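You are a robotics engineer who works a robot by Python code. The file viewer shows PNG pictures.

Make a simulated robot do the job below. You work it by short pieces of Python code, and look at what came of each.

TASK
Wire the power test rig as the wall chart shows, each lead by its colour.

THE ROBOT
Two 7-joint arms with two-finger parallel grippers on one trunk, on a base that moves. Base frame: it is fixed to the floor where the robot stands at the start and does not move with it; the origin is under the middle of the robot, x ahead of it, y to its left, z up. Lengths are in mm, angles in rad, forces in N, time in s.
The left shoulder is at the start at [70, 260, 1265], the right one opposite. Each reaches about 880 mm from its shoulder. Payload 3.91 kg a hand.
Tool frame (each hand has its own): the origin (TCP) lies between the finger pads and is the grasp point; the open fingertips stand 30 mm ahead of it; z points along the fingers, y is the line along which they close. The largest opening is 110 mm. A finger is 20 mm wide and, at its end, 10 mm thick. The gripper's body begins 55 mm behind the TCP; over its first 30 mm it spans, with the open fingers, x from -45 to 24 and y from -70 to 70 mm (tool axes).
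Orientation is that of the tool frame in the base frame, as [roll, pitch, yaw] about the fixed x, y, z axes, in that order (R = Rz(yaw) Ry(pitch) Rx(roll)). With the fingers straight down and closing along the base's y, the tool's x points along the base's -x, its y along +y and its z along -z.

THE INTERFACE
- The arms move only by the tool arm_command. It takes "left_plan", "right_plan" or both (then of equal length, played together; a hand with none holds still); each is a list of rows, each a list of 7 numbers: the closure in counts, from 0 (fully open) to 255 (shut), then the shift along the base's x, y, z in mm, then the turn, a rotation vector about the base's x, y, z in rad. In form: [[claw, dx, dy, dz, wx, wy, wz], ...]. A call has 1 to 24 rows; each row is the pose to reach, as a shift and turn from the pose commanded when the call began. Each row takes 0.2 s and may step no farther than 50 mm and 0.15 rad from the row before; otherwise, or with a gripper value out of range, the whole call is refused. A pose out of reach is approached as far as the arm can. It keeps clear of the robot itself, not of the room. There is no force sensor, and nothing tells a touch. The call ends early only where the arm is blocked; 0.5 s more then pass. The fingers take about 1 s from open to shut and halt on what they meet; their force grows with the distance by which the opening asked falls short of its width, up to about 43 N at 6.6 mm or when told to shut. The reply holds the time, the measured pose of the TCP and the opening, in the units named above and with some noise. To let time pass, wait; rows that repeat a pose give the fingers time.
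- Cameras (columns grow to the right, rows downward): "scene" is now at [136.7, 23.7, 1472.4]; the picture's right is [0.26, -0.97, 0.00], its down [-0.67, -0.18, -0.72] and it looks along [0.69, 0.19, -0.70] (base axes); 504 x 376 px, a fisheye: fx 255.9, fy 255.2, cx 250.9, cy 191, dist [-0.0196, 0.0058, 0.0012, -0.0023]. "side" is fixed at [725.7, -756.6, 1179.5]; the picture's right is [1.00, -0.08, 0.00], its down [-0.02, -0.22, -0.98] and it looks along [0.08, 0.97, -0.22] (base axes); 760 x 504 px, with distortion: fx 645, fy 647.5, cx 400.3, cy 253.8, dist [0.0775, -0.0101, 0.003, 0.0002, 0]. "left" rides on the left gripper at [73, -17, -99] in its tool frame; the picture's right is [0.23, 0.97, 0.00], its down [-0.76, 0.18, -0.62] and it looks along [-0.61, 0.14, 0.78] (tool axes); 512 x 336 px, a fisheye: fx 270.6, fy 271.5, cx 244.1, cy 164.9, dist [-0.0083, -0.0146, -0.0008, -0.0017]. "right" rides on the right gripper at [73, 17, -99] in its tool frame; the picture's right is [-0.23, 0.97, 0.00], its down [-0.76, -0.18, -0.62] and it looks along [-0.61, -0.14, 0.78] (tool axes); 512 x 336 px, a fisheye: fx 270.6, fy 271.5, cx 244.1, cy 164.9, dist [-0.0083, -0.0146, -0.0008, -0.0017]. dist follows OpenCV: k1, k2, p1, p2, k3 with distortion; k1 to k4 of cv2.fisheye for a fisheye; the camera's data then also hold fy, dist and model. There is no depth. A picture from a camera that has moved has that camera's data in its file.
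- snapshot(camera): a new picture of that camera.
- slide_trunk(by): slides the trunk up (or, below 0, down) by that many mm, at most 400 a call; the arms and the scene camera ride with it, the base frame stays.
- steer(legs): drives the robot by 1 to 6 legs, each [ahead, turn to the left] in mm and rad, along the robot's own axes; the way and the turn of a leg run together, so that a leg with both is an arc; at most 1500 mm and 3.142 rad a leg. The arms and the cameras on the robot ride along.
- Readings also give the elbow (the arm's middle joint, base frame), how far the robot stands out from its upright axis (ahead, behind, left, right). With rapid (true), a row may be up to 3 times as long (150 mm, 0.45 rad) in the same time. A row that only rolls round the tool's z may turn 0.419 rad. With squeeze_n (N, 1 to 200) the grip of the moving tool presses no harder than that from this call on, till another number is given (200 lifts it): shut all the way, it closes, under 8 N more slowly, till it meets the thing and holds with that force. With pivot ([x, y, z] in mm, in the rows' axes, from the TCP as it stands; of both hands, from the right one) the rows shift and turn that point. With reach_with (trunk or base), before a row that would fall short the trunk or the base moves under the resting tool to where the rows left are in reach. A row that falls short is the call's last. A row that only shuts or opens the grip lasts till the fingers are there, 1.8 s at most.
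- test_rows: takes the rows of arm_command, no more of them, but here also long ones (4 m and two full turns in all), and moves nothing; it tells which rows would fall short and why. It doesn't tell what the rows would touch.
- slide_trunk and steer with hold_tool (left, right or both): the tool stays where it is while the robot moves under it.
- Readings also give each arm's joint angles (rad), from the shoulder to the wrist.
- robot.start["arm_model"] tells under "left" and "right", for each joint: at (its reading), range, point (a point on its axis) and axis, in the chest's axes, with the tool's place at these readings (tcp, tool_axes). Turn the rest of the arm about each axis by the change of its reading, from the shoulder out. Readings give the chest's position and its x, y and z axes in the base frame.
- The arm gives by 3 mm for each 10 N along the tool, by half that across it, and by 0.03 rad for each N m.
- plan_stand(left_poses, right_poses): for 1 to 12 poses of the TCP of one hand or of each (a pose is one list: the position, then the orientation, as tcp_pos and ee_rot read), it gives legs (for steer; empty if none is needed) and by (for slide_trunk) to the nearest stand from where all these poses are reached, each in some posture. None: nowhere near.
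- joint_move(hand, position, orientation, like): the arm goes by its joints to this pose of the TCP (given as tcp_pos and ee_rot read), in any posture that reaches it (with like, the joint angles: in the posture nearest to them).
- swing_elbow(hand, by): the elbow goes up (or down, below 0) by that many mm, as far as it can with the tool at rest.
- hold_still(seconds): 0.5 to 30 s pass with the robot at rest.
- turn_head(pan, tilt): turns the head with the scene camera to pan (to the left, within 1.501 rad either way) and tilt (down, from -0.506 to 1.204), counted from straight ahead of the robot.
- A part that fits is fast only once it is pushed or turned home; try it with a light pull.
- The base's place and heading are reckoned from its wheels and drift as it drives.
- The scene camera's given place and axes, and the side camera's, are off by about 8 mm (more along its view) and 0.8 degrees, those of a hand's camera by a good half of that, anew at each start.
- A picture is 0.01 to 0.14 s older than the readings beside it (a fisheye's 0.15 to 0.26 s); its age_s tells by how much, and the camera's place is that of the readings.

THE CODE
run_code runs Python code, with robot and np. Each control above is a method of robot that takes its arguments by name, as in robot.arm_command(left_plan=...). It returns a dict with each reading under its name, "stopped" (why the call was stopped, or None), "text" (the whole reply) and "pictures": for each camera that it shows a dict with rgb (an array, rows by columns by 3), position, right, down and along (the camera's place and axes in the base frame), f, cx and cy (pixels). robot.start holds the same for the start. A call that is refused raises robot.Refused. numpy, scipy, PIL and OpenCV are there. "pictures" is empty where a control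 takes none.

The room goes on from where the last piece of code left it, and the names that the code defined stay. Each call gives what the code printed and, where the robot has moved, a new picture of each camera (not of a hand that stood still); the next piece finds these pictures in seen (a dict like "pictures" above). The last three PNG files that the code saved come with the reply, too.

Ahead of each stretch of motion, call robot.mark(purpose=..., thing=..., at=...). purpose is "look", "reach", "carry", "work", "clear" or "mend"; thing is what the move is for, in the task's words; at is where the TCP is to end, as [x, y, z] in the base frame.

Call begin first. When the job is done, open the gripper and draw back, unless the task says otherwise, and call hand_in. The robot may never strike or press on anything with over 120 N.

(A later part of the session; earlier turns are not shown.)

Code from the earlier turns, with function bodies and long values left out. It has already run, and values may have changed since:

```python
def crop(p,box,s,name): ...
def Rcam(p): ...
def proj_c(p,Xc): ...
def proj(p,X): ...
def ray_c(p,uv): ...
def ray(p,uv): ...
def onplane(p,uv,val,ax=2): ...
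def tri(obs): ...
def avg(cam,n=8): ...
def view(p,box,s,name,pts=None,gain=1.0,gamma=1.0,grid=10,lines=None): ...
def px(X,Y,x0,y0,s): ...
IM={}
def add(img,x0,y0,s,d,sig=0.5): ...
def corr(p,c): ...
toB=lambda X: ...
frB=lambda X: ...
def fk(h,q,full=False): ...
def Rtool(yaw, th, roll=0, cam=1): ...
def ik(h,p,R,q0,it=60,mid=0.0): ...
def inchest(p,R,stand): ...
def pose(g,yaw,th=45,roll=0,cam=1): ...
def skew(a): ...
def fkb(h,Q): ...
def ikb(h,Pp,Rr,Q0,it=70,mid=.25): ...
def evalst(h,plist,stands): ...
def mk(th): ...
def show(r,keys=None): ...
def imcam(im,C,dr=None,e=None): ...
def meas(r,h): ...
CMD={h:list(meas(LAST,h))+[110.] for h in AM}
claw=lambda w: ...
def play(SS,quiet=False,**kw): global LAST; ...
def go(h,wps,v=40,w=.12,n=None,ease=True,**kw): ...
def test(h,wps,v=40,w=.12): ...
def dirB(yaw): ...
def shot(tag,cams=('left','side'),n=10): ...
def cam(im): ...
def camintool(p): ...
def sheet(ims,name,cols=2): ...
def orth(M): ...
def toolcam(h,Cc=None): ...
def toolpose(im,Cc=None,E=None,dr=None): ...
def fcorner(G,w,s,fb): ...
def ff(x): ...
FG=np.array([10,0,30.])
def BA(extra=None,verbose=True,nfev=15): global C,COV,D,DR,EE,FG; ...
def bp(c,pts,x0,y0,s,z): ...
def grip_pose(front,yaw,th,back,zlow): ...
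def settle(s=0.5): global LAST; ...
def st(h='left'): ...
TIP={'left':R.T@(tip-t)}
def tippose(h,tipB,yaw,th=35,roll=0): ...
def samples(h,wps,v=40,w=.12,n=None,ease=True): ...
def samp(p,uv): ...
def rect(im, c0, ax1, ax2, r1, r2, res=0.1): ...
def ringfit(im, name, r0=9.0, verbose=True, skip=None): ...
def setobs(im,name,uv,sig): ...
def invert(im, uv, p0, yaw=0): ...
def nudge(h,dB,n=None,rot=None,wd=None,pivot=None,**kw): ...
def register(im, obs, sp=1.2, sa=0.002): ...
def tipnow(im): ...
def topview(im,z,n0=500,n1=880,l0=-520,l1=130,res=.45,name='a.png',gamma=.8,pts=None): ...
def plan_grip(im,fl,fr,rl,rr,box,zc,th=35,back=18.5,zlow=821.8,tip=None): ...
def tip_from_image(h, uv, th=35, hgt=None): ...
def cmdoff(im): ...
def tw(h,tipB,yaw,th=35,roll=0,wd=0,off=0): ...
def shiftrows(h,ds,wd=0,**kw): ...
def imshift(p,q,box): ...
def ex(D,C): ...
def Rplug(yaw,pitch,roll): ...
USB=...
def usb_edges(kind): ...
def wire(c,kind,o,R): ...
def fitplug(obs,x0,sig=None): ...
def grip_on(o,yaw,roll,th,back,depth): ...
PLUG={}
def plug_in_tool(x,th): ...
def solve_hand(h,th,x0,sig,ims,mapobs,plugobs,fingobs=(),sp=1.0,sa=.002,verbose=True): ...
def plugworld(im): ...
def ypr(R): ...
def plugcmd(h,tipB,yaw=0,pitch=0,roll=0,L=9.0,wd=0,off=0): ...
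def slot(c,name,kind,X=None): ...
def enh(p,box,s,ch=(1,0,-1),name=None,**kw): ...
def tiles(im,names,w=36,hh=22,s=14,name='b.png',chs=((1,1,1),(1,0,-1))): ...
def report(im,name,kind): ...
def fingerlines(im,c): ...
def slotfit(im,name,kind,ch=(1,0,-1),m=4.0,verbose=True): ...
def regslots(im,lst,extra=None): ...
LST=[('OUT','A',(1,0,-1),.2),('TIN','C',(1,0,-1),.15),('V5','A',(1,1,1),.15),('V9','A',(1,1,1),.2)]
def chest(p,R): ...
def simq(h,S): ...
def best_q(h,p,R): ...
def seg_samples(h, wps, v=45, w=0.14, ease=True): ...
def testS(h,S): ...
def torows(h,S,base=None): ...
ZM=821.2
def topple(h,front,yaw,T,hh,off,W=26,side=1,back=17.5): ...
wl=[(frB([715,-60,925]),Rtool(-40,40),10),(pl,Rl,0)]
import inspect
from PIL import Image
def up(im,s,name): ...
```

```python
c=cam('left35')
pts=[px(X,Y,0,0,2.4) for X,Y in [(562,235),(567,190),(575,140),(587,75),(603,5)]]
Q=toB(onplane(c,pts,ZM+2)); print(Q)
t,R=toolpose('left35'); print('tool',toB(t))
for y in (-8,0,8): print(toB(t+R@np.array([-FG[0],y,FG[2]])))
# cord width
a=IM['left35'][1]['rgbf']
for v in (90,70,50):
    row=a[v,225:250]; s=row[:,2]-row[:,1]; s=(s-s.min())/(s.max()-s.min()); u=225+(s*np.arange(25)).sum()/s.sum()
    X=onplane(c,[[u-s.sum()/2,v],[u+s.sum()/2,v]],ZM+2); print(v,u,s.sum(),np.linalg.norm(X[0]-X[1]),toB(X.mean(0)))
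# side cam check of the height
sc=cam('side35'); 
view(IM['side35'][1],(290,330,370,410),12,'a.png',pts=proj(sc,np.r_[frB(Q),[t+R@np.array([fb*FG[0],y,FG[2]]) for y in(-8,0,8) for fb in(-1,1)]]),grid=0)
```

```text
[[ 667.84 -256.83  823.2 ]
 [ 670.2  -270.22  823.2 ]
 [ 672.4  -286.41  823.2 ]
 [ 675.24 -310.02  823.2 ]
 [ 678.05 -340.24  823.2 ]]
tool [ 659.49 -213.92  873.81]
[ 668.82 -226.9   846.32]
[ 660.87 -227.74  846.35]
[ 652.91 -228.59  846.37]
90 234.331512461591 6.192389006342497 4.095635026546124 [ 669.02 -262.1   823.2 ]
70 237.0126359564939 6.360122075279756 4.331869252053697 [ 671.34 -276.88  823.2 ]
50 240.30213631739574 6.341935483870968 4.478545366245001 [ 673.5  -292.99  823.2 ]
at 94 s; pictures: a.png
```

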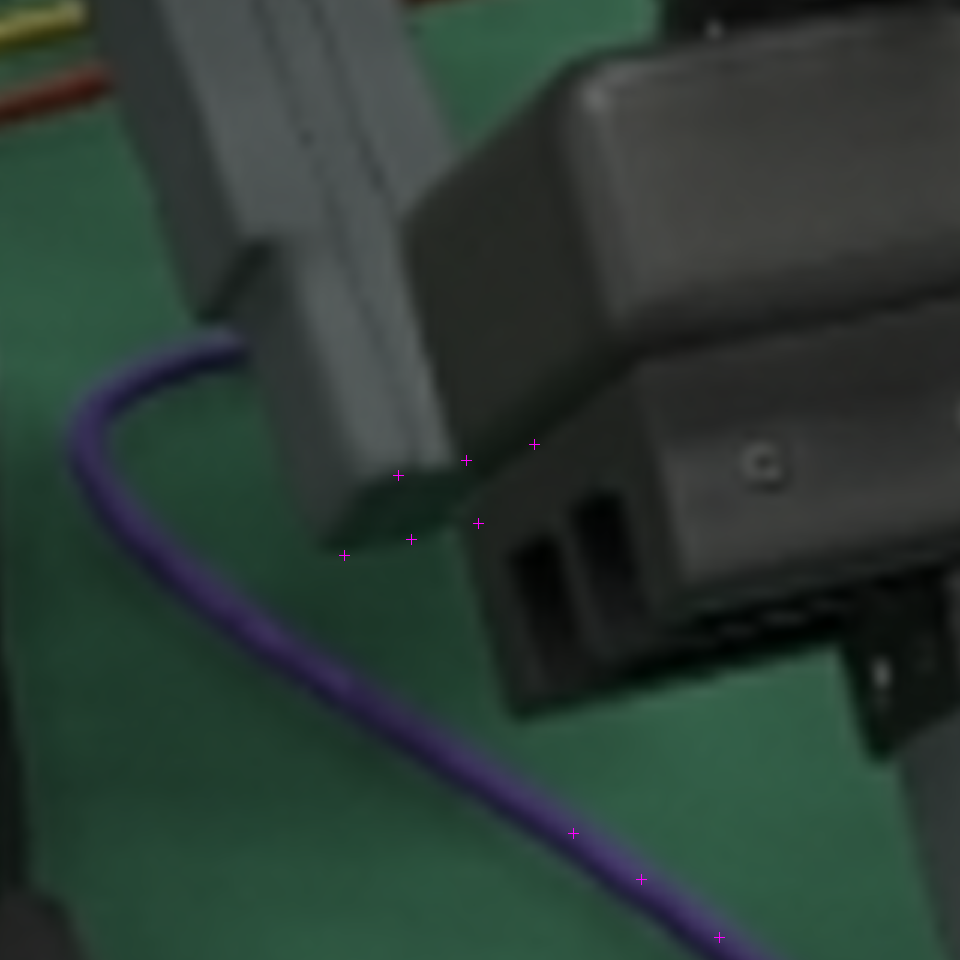

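```python
p0=CMD['left'][0].copy(); dn=dirB(6)
ds=[(-1,0,-7),(-2,0,-15),(-2,0,-20),(-2,0,-22.3),(-2,0,-23.1)]+[(-2+k*np.cos(np.radians(8)),k*np.sin(np.radians(8)),-23.1) for k in (1.5,4,7,9.5)]
robot.mark(purpose='work',thing='purple lead (roll its cord so that the small plug lies flat)',at=(p0+frB(ds[-1])).round(0).tolist())
shiftrows('left',[np.array(d,float) for d in ds],wd=0)
settle(); st('left'); st('right')
shot('36',cams=('left','right','side'))
sheet([view(IM['side36'][1],(290,340,450,490),5,None,grid=0),view(IM['right36'][1],(190,70,350,220),5,None,grid=0)],'a.png'); up('left36',2.4,'b.png')
```

```text
left t 96.5 tcpB [ 663.14 -209.92  854.2 ] err [-3.83  0.05  3.58] deg [-0.6   0.41 -0.21] w 0.1 q [1.025, 0.536, -2.042, 1.609, -0.033, -0.178, -2.075] chest z 1378.5
left tcpB [ 663.4  -209.81  854.2 ] err [-3.57  0.16  3.58] deg [-0.6   0.41 -0.21] w 0.1 q [1.025, 0.536, -2.042, 1.609, -0.033, -0.178, -2.075]
right tcpB [ 673.86 -420.8   861.2 ] err [-1.16 -0.07 -0.8 ] deg [ 0.17 -0.02 -0.15] w 23.2 q [1.189, -0.232, -2.22, 0.869, -1.421, -0.307, 1.014]
at 97 s; pictures: scene, left, side, a.png, b.png
```

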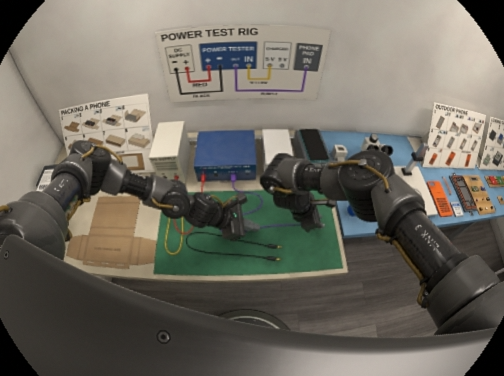

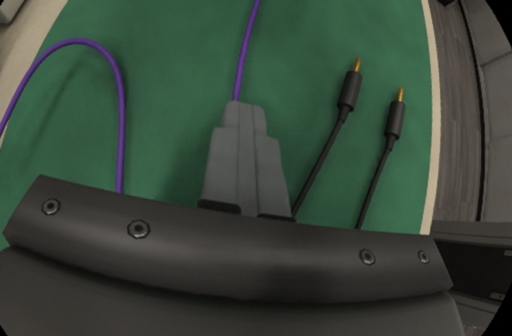

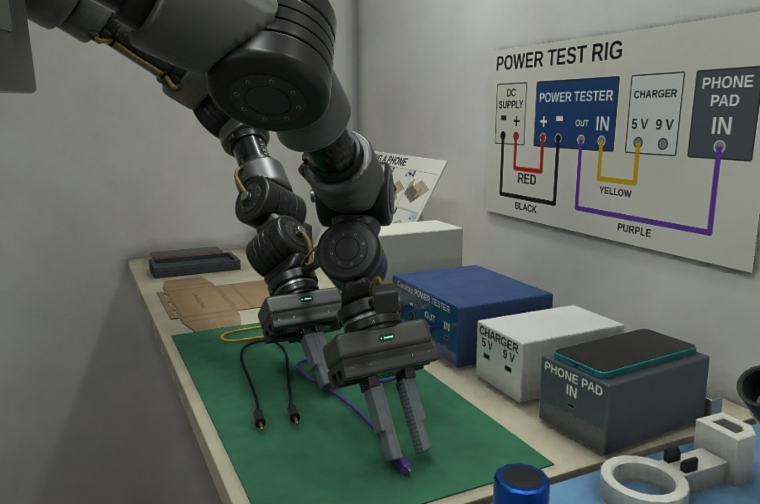

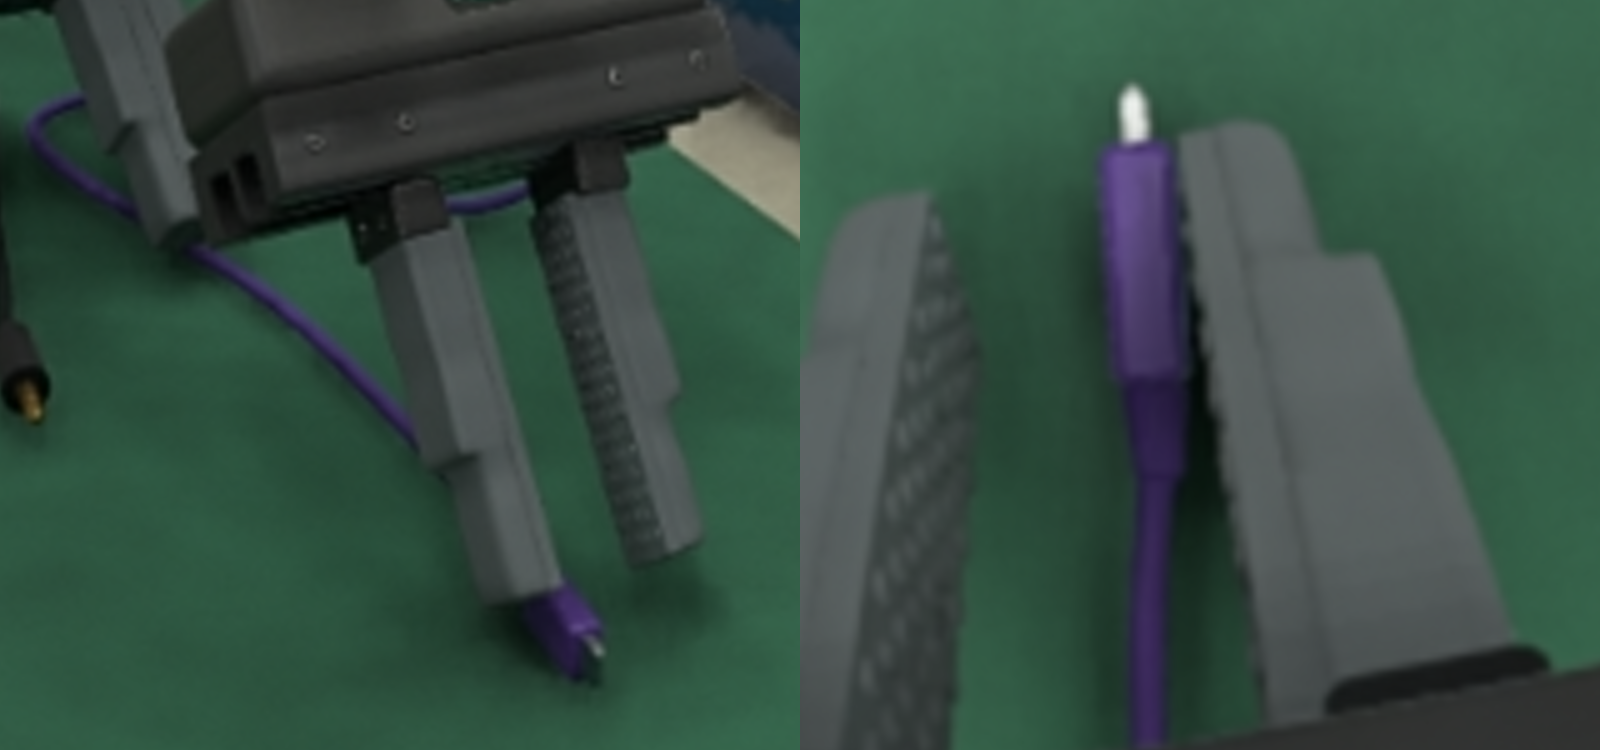

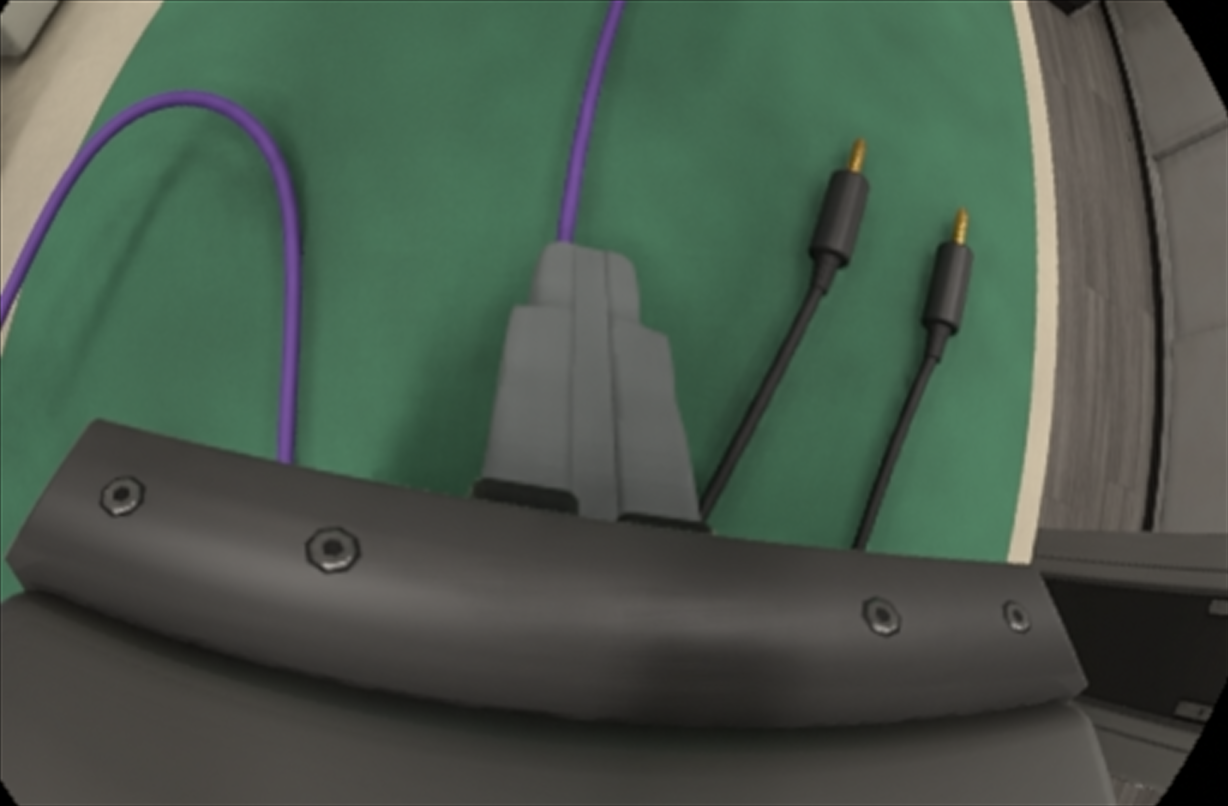

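```python
def cordpts(im,vs,u0,u1,z=ZM+2):
    c=cam(im); a=IM[im][1]['rgbf']; out=[]
    for v in vs:
        row=a[v,u0:u1]; s=np.clip(row[:,2]-row[:,1]+5,0,None); u=u0+(s*np.arange(u1-u0)).sum()/s.sum(); out.append(toB(onplane(c,[[u,v]],z)[0]))
    return np.array(out)
print(cordpts('left35',[95,80,60,40,20,5],225,270)); print(cordpts('left36',[95,80,60,40,20,5],225,270))
t,R=toolpose('left36'); print('tool',toB(t),'corner',toB(t+R@np.array([-FG[0],0,FG[2]])))
sheet([view(IM[k][1],(385,448,420,482),14,None,grid=0,gamma=.7) for k in ('side35','side36')]+[view(IM[k][1],(240,82,275,116),14,None,grid=0,gamma=.7) for k in ('right35','right36')]+[view(IM[k][1],(300,365,345,410),10.5,None,grid=0,gamma=.7) for k in ('side35','side36')],'a.png',2)
```

```text
[[ 668.48 -258.55  823.2 ]
 [ 670.34 -269.29  823.2 ]
 [ 672.56 -284.69  823.2 ]
 [ 674.59 -301.64  823.2 ]
 [ 676.27 -320.7   823.2 ]
 [ 677.21 -336.84  823.2 ]]
[[ 672.69 -249.25  823.2 ]
 [ 673.92 -258.83  823.2 ]
 [ 675.53 -272.51  823.2 ]
 [ 676.84 -287.62  823.2 ]
 [ 677.69 -304.71  823.2 ]
 [ 678.03 -319.21  823.2 ]]
tool [ 664.51 -212.3   853.46] corner [ 665.72 -226.24  826.04]
at 97 s; pictures: a.png
```

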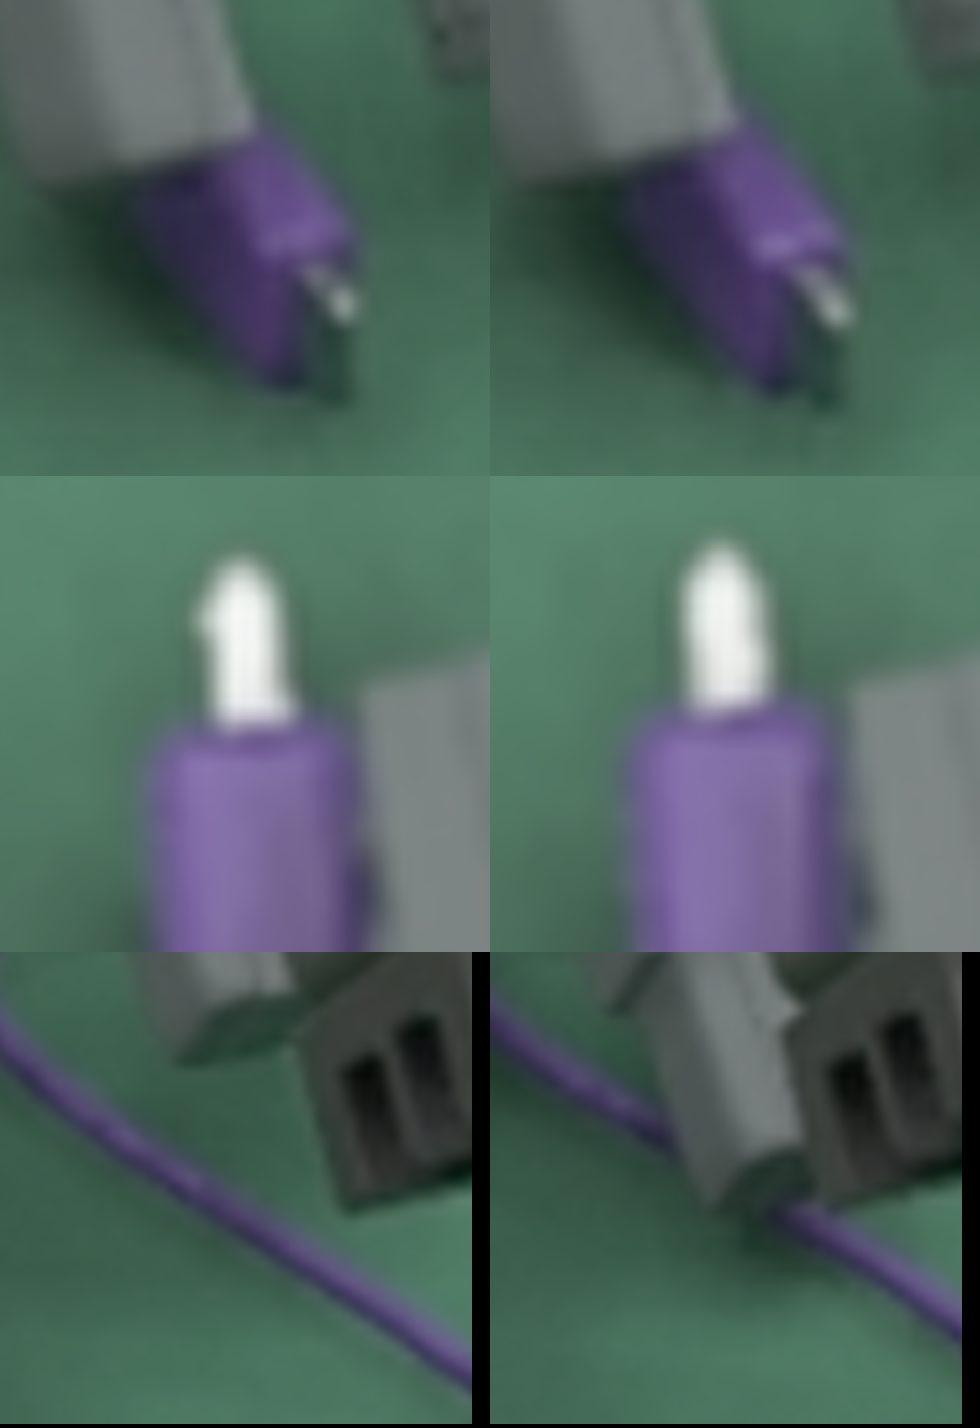

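```python
for h in ('left','right'): print(h,[j['range'] for j in robot.start['arm_model'][h]['joints']] if 'joints' in robot.start['arm_model'][h] else robot.start['arm_model'][h].keys())
def bodypts(p,R,w=0):
    P=[(x,y,z) for x in(-45,24) for y in(-70,70) for z in(-55,-85)]+[(x,s*(w/2+10),30) for x in(-10,10) for s in(-1,1)]+[(73+a,b,-99+c) for a in(-20,20) for b in(-40,40) for c in(-20,20)]+[(a,b,-250) for a in(-50,50) for b in(-50,50)]
    return toB(np.array(P,float)@R.T+p)
K0=np.array([-FG[0],0,FG[2]])
def pinchpose(KB,yaw,pitch,roll,w):
    R=Rplug(yaw,pitch,roll)@Rplug(0,0,0).T@Rtool(0,45); return (frB(KB)-R@K0,R,w)
for KB,pi,ro in [((668,-226,ZM+30),-15,50),((668,-226,ZM+35),-20,70),((668,-226,ZM+40),-25,90)]:
    wp=pinchpose(KB,-84,pi,ro,0); B=bodypts(*wp[:2]); print(ro,'min z body',B[:8,2].min()-ZM,'cam',B[12:20,2].min()-ZM,B[12:20].mean(0),'wrist',B[20:].mean(0)); test('left',[wp])
```

```text
left dict_keys(['at', 'range', 'point', 'axis', 'slides', 'tcp', 'tool_axes'])
right dict_keys(['at', 'range', 'point', 'axis', 'slides', 'tcp', 'tool_axes'])
50 min z body 21.54991310642572 cam 83.76715296546786 [ 553.72 -231.72  952.13] wrist [ 496.67  -93.11 1027.37]
10 every row is in reach
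70 min z body 12.196564505928109 cam 48.939372545303854 [ 527.28 -227.95  915.13] wrist [460.85 -91.76 987.03]
13 left hand would fall short: row 10, 11, 12, 13 (row 10: joint 3, 7 at its end (1 is at the shoulder); short by 3.0 mm and 0.105 rad; another posture of the arm reaches the last pose; with reach_with the robot looks for a place from which the rows are in reach)
90 min z body -8.35575273915947 cam 5.385850129084702 [ 516.62 -212.6   874.79] wrist [446.77 -75.6  941.73]
15 left hand would fall short: row 9, 10, 11, 12, 13, 14, 15 (row 9: joint 3, 7 at its end (1 is at the shoulder); short by 2.0 mm and 0.07 rad; another posture of the arm reaches the last pose; with reach_with the robot looks for a place from which the rows are in reach)
at 97 s; pictures: scene, side
```

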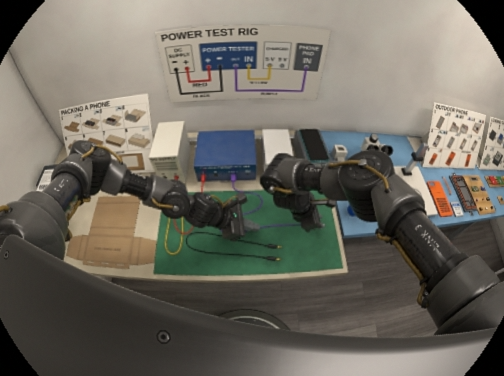

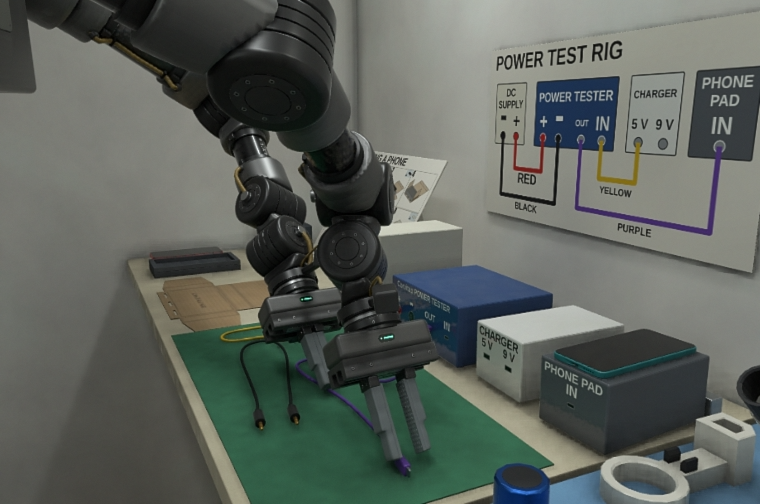

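```python
pL,RL,_=CMD['left']; pR,RR,wR=CMD['right']
SL=[(pL+frB(d),RL,w) for d,w in [((0,0,6),0),((1,0,8),16),((1.5,0,6),16),((1.5,0,1.5),16),((1.5,0,-1.4),16)]]
SR=[(pR+frB(d),RR,w) for d,w in [((0,0,2),wR),((-1,0,6),wR),((-5,1,9),wR),((-9,2,10),wR),((-10.5,2.5,10),wR)]]
robot.mark(purpose='mend',thing='purple lead (pinch its cord to twist the small plug flat)',at=SL[-1][0].round(0).tolist())
play({'left':SL,'right':SR})
r=play({'left':[(SL[-1][0],RL,0)]})
wcl=r['left_gripper_width']
if wcl>1.2:
    KB=toB(CMD['left'][0]+RL@K0); print('pinch at',KB)
    wps=[pinchpose(KB+[0,-1,14],-84,-5,14,0),pinchpose(KB+[-2,-3,27],-84,-13,50,0)]
    robot.mark(purpose='work',thing='purple lead (twist its cord so that the small plug lies flat)',at=wps[-1][0].round(0).tolist())
    go('left',wps,v=30,w=.11)
settle(); st('left'); st('right')
shot('37',cams=('left','right','side'))
sheet([view(IM['side37'][1],(290,340,450,490),5,None,grid=0),view(IM['right37'][1],(190,70,350,220),5,None,grid=0)],'a.png')
```

```text
left t 98.4 tcpB [ 666.79 -211.3   850.4 ] err [-1.68 -1.33  1.18] deg [-0.24 -0.21 -0.12] w 16.1 q [1.023, 0.531, -2.042, 1.595, -0.033, -0.176, -2.082] chest z 1378.6
right t 98.4 tcpB [ 663.64 -419.12  872.4 ] err [-0.88 -0.89  0.4 ] deg [ 0.16  0.04 -0.07] w 23.2 q [1.211, -0.208, -2.19, 0.974, -1.466, -0.328, 1.089] chest z 1378.6
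left t 99.2 tcpB [ 666.32 -209.28  850.3 ] err [-2.15  0.7   1.08] deg [-0.38 -0.02 -0.16] w 0.8 q [1.021, 0.532, -2.042, 1.597, -0.031, -0.173, -2.084] chest z 1379.3
left tcpB [ 666.32 -209.28  850.3 ] err [-2.15  0.7   1.08] deg [-0.37 -0.1  -0.19] w 0.8 q [1.021, 0.532, -2.042, 1.595, -0.031, -0.171, -2.084]
right tcpB [ 663.5  -419.17  872.3 ] err [-1.01 -0.94  0.3 ] deg [-0.01 -0.03 -0.09] w 23.2 q [1.211, -0.208, -2.19, 0.974, -1.466, -0.328, 1.087]
at 100 s; pictures: scene, right, left, side, a.png
```

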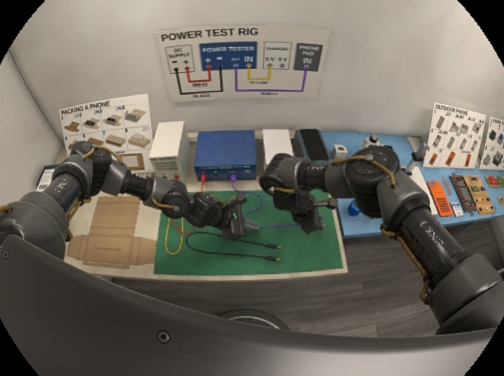

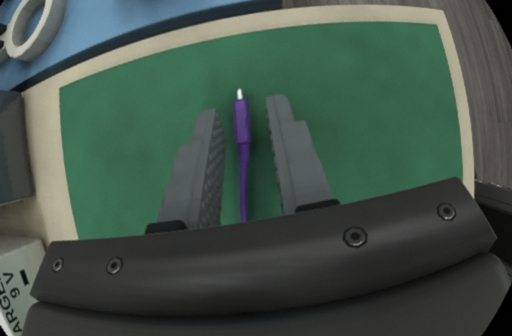

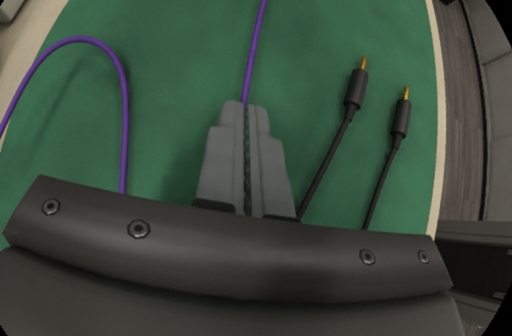

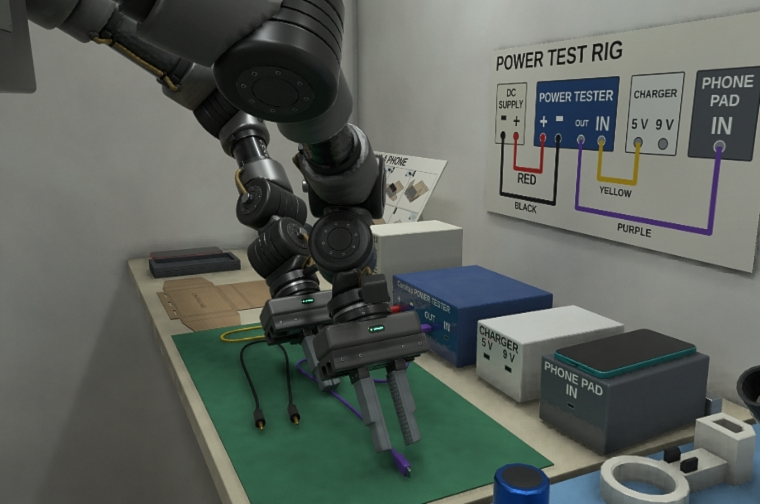

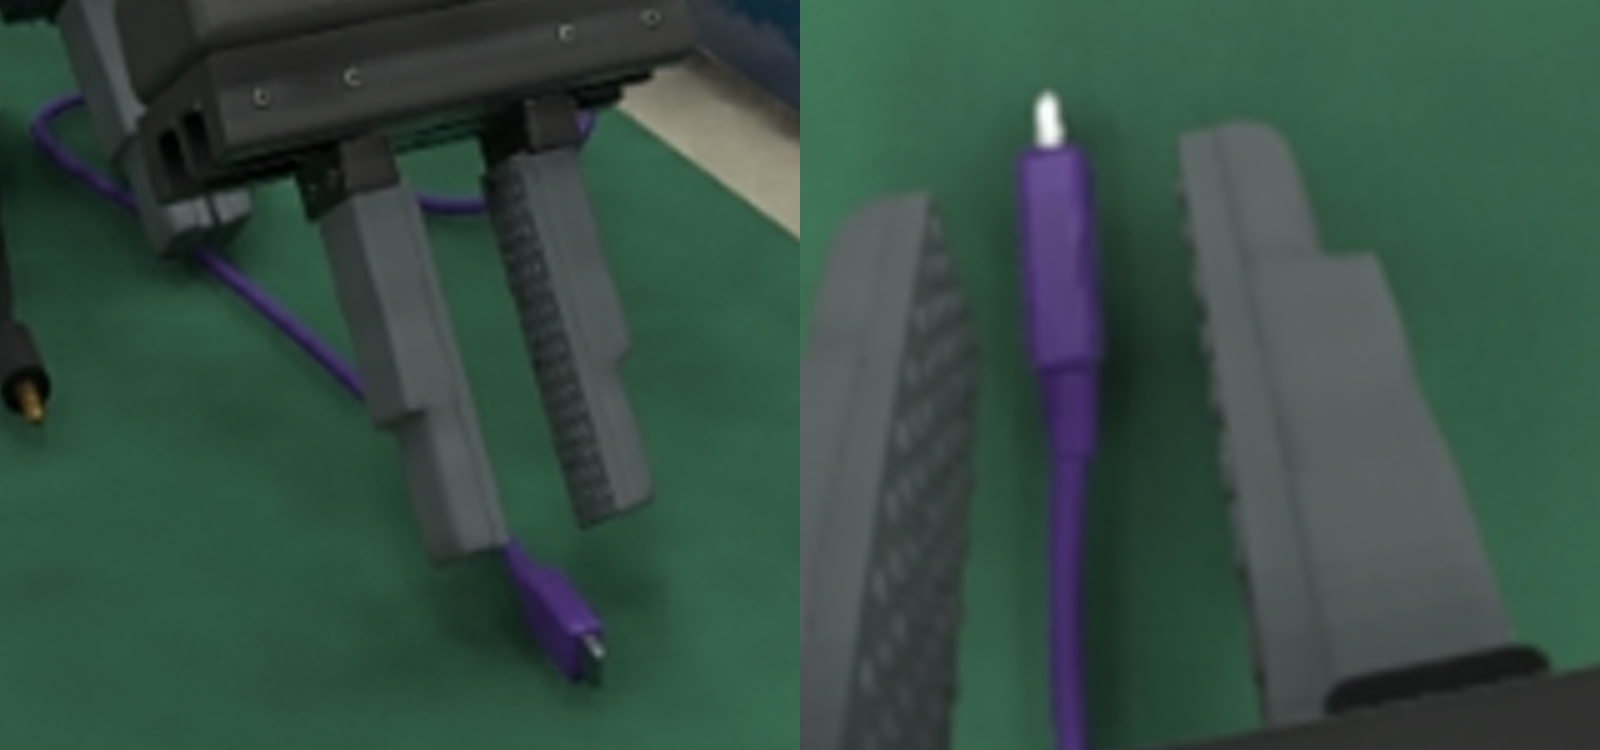

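```python
KB=toB(CMD['left'][0]+RL@K0); print('pinch at',KB)
wps=[pinchpose(KB+[0,-1,14],-84,-5,14,0),pinchpose(KB+[-2,-3,27],-84,-13,50,0)]
robot.mark(purpose='work',thing='purple lead (twist its cord so that the small plug lies flat)',at=wps[-1][0].round(0).tolist())
go('left',wps,v=30,w=.11)
settle(); st('left'); st('right')
shot('38',cams=('left','right','side'))
sheet([view(IM['side38'][1],(290,340,450,490),5,None,grid=0),view(IM['right38'][1],(190,70,350,220),5,None,grid=0)],'a.png')
```

```text
pinch at [ 669.91 -223.68  821.7 ]
left t 102.2 tcpB [ 645.23 -219.68  867.8 ] err [-0.72 -0.19 -1.24] deg [0.18 0.25 0.14] w 0.0 q [1.052, 0.253, -2.546, 1.758, 0.874, -1.044, -3.012] chest z 1381.4
left tcpB [ 645.48 -220.11  867.7 ] err [-0.47 -0.62 -1.34] deg [0.23 0.34 0.1 ] w 0.0 q [1.052, 0.253, -2.545, 1.758, 0.874, -1.044, -3.011]
right tcpB [ 664.06 -419.4   872.  ] err [-0.46 -1.17  0.  ] deg [ 0.1   0.13 -0.19] w 23.2 q [1.208, -0.209, -2.192, 0.97, -1.464, -0.328, 1.086]
at 103 s; pictures: scene, left, side, a.png
```

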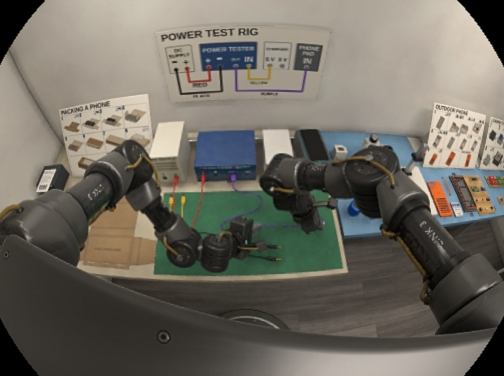

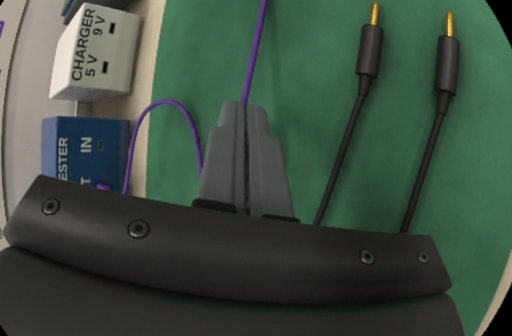

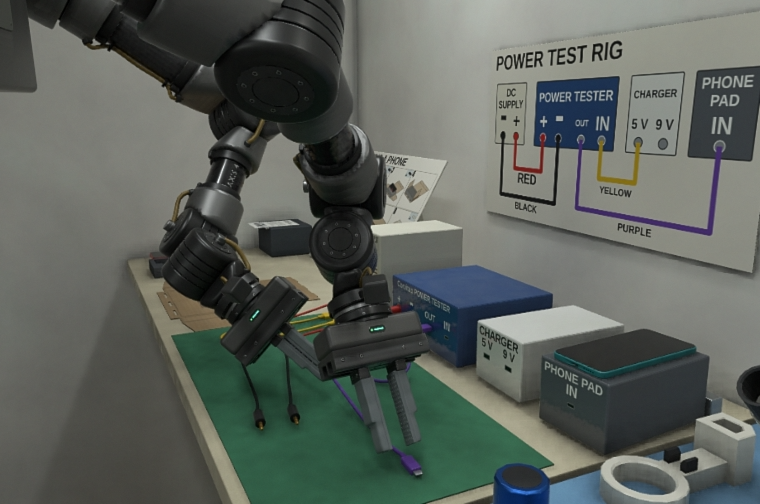

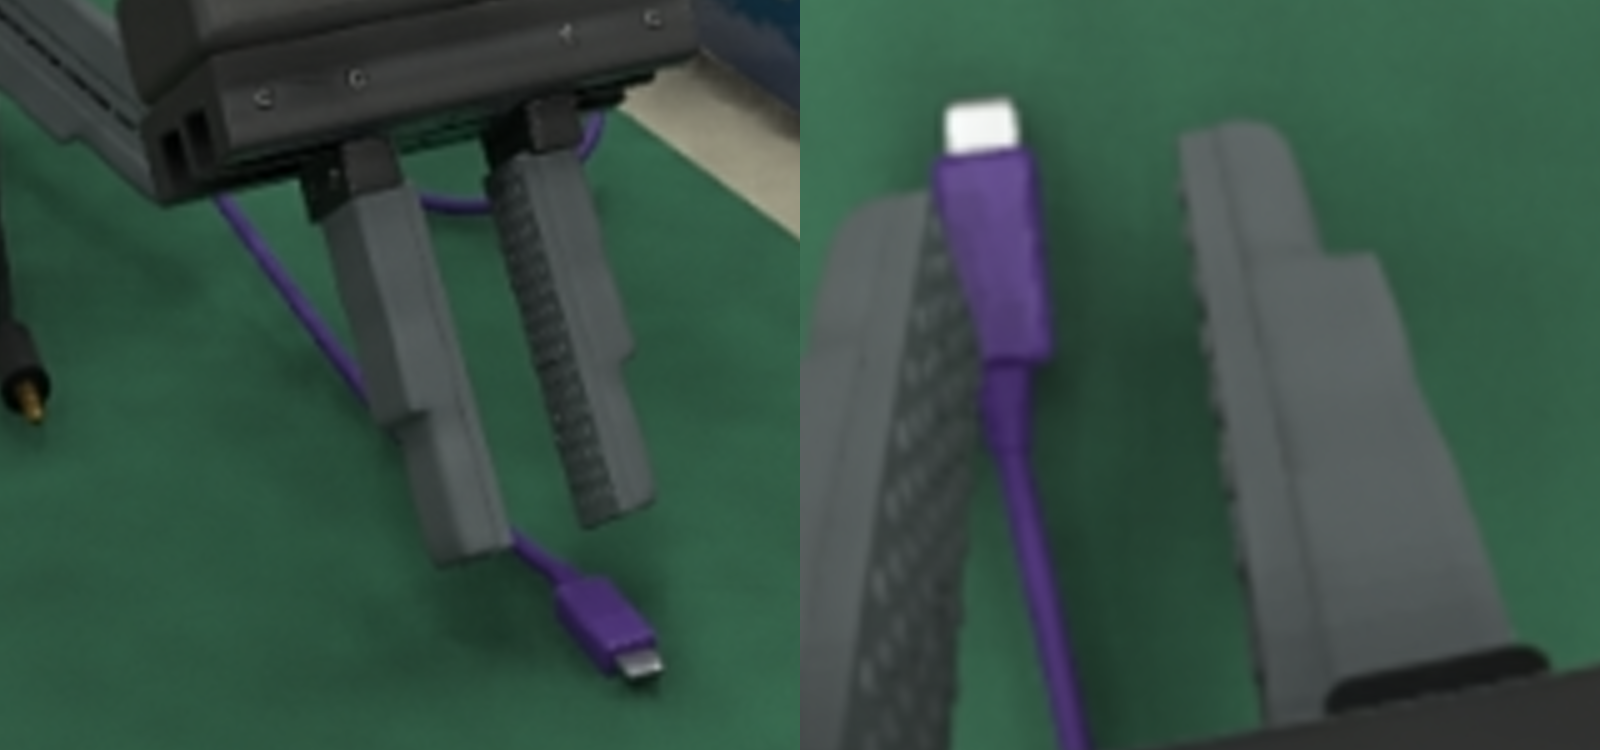

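```python
b1=(208,82,254,168); b2=(392,448,432,484)
sheet([view(IM['right38'][1],b1,11,None,grid=0,gamma=.8),view(IM['side38'][1],b2,22,None,grid=0,gamma=.7)],'a.png')
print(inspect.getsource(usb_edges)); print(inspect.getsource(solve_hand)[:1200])
```

```text
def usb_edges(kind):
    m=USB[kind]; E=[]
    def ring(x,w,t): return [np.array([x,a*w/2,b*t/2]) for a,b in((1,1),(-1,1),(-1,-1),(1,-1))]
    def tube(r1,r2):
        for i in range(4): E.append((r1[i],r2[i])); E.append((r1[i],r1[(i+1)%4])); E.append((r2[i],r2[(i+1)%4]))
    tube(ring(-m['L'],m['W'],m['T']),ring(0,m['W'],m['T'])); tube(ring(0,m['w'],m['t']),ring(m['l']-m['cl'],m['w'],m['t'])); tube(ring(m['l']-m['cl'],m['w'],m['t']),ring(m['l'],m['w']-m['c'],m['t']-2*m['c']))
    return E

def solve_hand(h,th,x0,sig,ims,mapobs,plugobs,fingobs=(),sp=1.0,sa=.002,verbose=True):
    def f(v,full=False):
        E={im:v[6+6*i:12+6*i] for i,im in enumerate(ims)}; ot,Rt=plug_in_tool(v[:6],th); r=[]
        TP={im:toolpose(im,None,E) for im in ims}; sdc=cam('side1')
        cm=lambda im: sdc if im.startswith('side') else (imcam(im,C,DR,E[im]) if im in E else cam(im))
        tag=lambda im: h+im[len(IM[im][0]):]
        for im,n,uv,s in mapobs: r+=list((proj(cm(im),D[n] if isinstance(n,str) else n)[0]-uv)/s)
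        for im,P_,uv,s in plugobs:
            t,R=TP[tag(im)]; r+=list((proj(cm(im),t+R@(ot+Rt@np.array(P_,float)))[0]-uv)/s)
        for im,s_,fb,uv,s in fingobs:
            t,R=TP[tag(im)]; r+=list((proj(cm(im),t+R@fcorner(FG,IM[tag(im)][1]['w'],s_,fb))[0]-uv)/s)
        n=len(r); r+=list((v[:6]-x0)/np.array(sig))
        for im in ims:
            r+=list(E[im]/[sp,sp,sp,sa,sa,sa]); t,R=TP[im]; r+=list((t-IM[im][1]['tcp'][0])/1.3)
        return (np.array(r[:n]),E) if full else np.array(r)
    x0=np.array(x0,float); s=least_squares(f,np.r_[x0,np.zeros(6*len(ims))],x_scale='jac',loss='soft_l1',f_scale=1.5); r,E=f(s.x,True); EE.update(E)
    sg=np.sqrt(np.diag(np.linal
at 103 s; pictures: a.png
```

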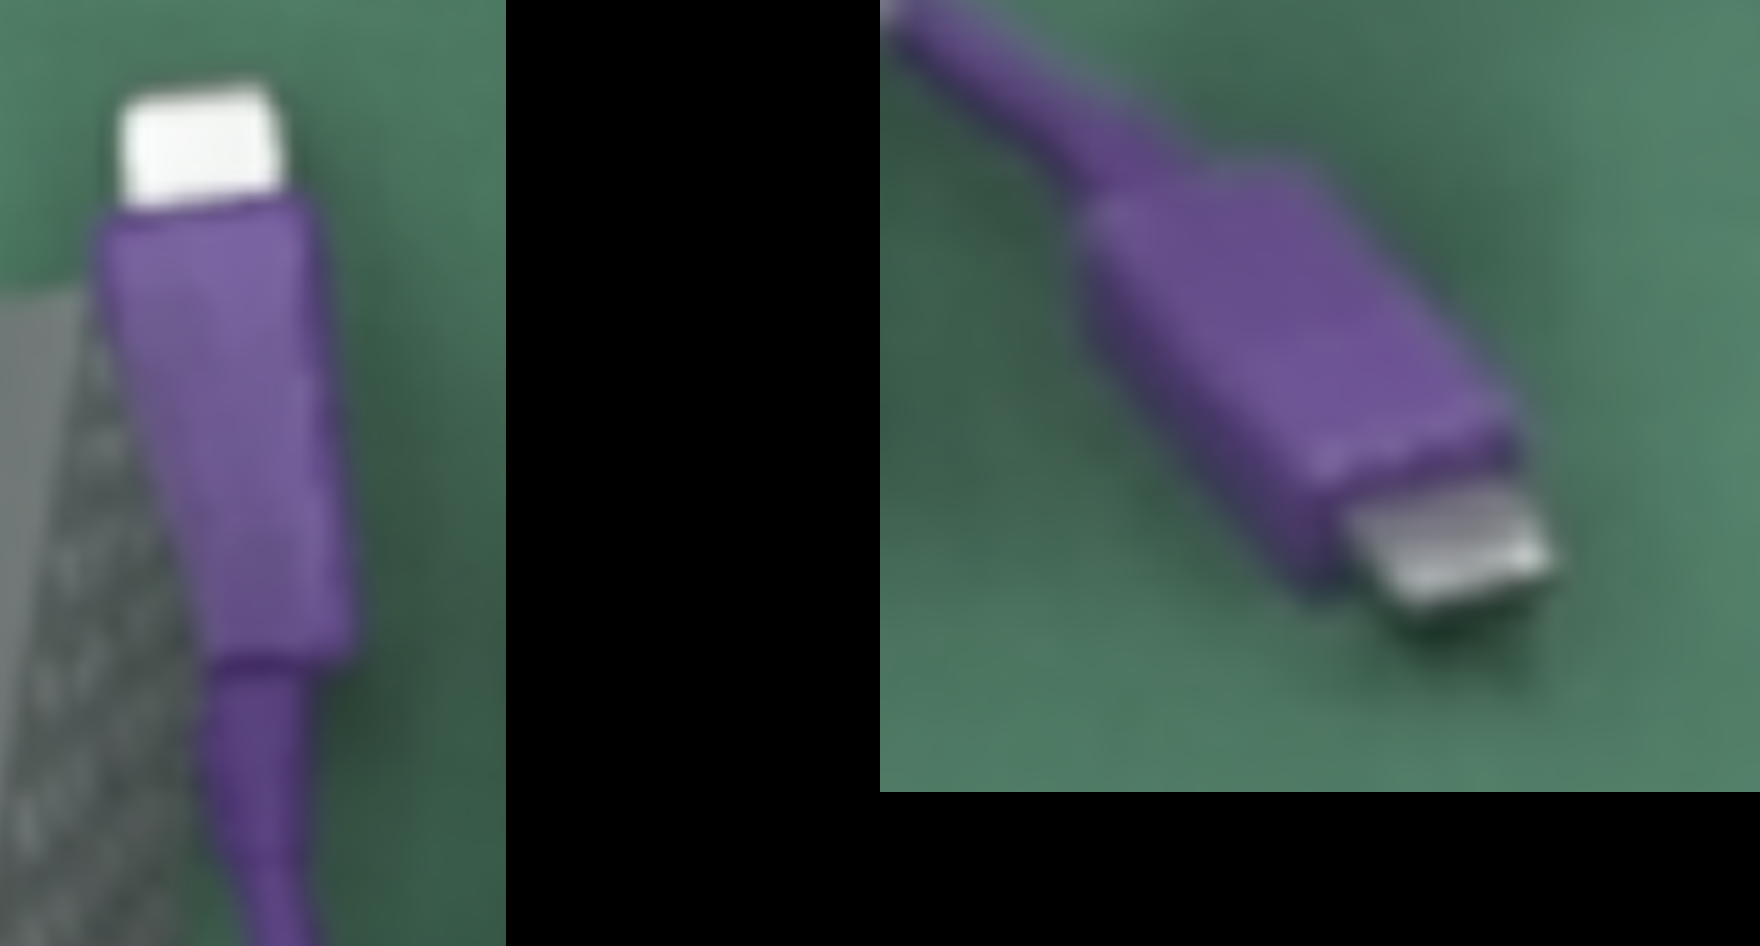

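```python
B1=(208,82,11); B2=(392,448,22)
obs=[('right38',B1,(0,6.15,3.4),(97,212),.4),('right38',B1,(0,-6.15,3.4),(316,190),.4),('right38',B1,(-24.4,-6.15,3.2),(360,662),.4),('right38',B1,(7,3.95,.6),(122,97),.4),('right38',B1,(7,-3.95,.6),(267,81),.4),
('side38',B2,(0,-6,3.4),(438,480),.8),('side38',B2,(0,6,3.4),(642,420),.8),('side38',B2,(0,-6,-3.4),(430,612),.8),('side38',B2,(-24.4,-6,3.4),(200,205),.8),('side38',B2,(-24.4,6,3.4),(420,152),.8),('side38',B2,(7,-3.85,.6),(530,610),.8),('side38',B2,(7,3.85,.6),(680,565),.8)]
x=fitplug(obs,[678,-448,825,-88,0,0])
xr=fitplug(obs[:5],[678,-448,ZM+3.6,-88,0,0],sig=[50,50,.3,20,1,3])
xs=fitplug(obs[5:],[678,-448,ZM+3.6,-88,0,0],sig=[50,50,.3,20,3,20])
t,R=toolpose('right38'); print('tool by camera',toB(t),'reading',toB(IM['right38'][1]['tcp'][0]),'cmd',toB(CMD['right'][0]))
sc=cam('side38'); w=IM['right38'][1]['w']
fp=[t+R@fcorner(FG,w,s_,fb) for s_ in(-1,1) for fb in(-1,1)]; print(toB(np.array(fp)))
sheet([view(IM['right38'][1],b1,11,None,grid=0,gamma=.8,lines=wire(cam('right38'),'C',frB(xr[:3]),Rplug(*xr[3:]))),view(IM['side38'][1],(370,430,432,484),16,None,grid=0,gamma=.7,lines=wire(sc,'C',frB(xs[:3]),Rplug(*xs[3:])),pts=proj(sc,fp))],'a.png')
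```

```text
plug [ 677.36 -451.38  825.71  -92.11   -0.95    3.91] +- [0.19 0.14 0.37 0.6  1.66 3.05] 
 res [-1.6  1.1  0.2  0.2 -0.1 -3.9  1.2  0.1  0.6 -0.  -0.8  0.2  1.  -0.7  0.1  0.3  0.1  0.6  0.6 -0.4  0.4 -0.3  0.5 -0.5]
plug [ 677.5  -451.58  824.85  -92.14    0.13    3.46] +- [0.23 0.16 0.31 0.59 0.98 3.76] 
 res [-1.6  1.3 -0.1  0.3 -0.2 -4.4  1.2  0.1  0.4 -0.1]
plug [ 677.69 -450.22  824.8   -91.47   -1.49    0.18] +- [0.51 0.71 0.3  1.73 1.54 3.78] 
 res [-0.8 -0.   0.9 -0.1 -0.5  0.2 -0.2  0.2  0.2  0.   0.2 -0.3  0.3 -0. ]
tool by camera [ 664.59 -419.92  872.32] reading [ 664.06 -419.4   872.  ] cmd [ 664.52 -418.23  872.  ]
[[ 677.45 -427.9   842.79]
 [ 678.42 -443.81  853.91]
 [ 652.71 -429.39  842.82]
 [ 653.68 -445.31  853.94]]
at 103 s; pictures: a.png
```

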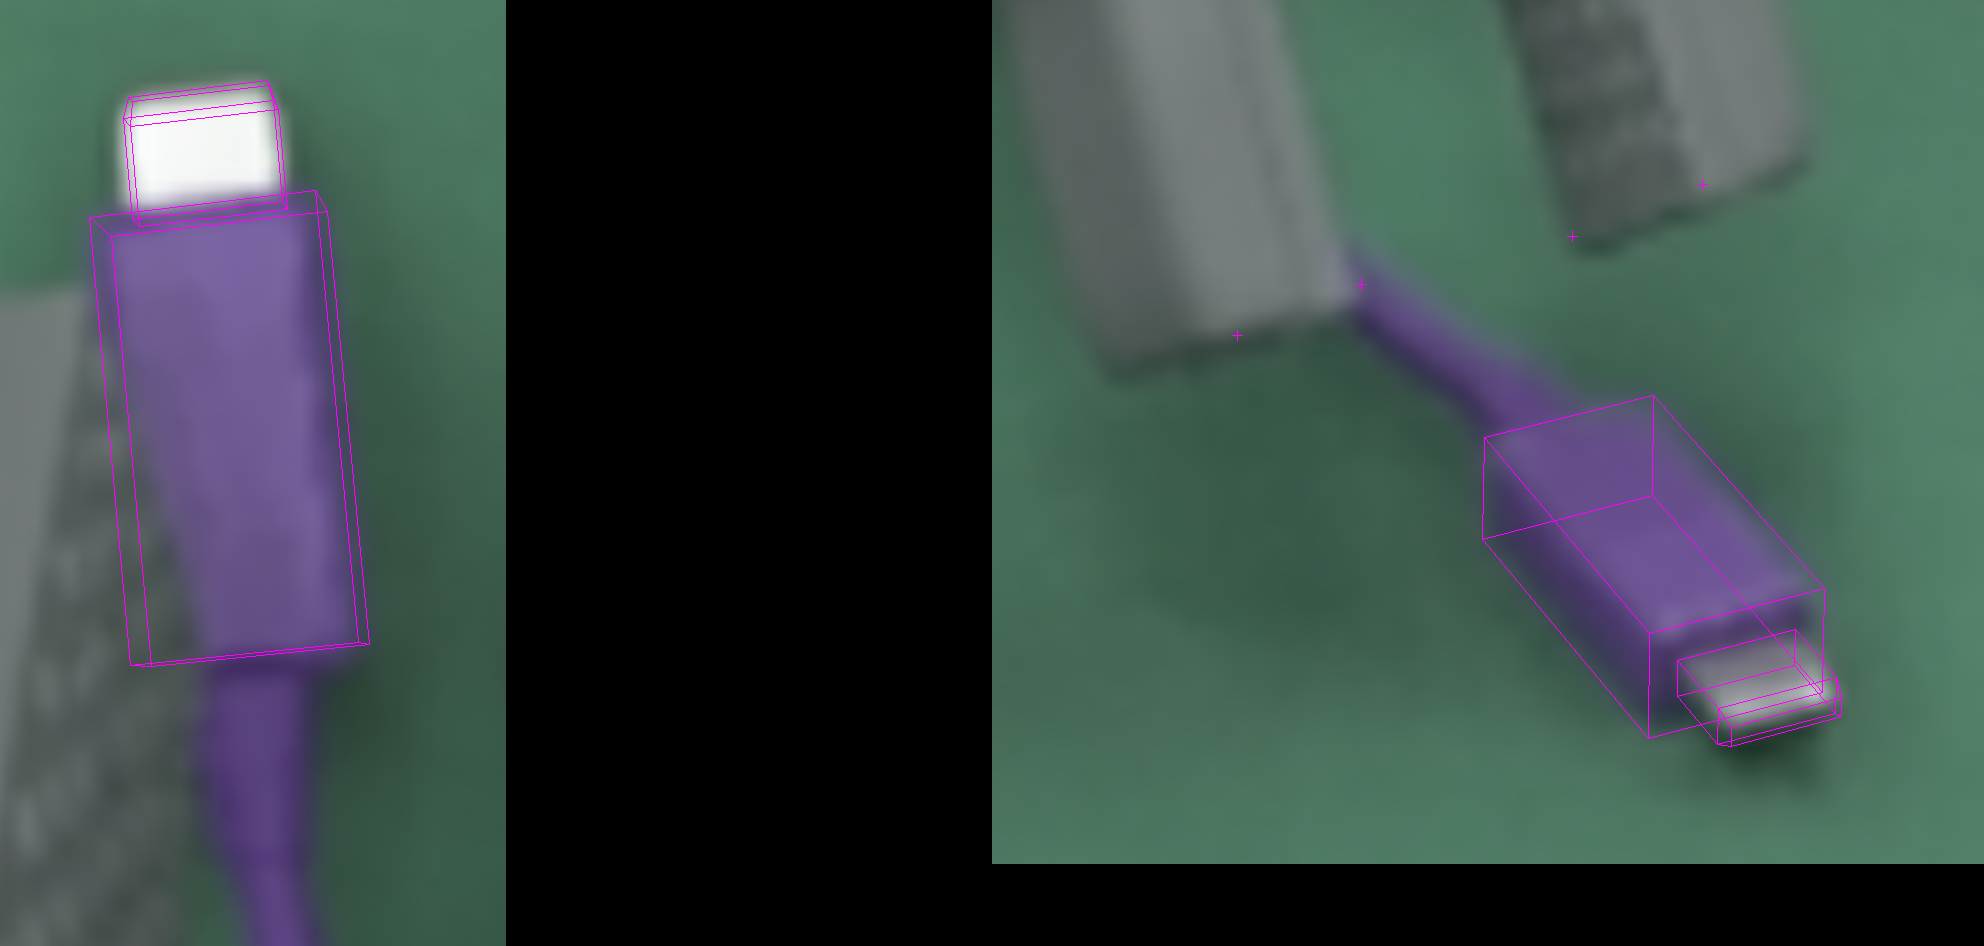

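```python
print(robot.start['arm_model']['right']['range'])
t,R=toolpose('right38'); off=CMD['right'][0]-t; print('off',toB(off))
o=frB([677.5,-451.7,ZM+3.6])
for yw in (-92,-90):
    pg,Rg=grip_on(o,yw,0,35,19.8,2.4); pg=pg+off
    wg=[(pg+frB([-1,0,11]),Rg,24),(pg,Rg,24)]
    print(toB(pg)); test('right',wg,20,.08)
    print([np.round(q[0],2) for q in simq('right',wg)])
```

```text
[[-1.15192, 2.96706], [-0.40143, 2.56563], [-2.56563, 2.56563], [0.03491, 2.51327], [-1.46608, 1.46608], [-2.00713, 2.00713], [-3.00197, 3.00197]]
off [-0.07  1.69 -0.32]
[ 678.43 -421.44  851.58]
4 every row is in reach
[array([ 1.16, -0.27, -2.21,  0.74, -1.44, -0.26,  1.  ]), array([ 1.13, -0.28, -2.21,  0.65, -1.42, -0.27,  0.95])]
[ 677.43 -421.42  851.58]
2 every row is in reach
[array([ 1.17, -0.25, -2.21,  0.79, -1.43, -0.28,  1.01]), array([ 1.14, -0.27, -2.21,  0.71, -1.41, -0.29,  0.96])]
at 103 s; pictures: scene, side
```

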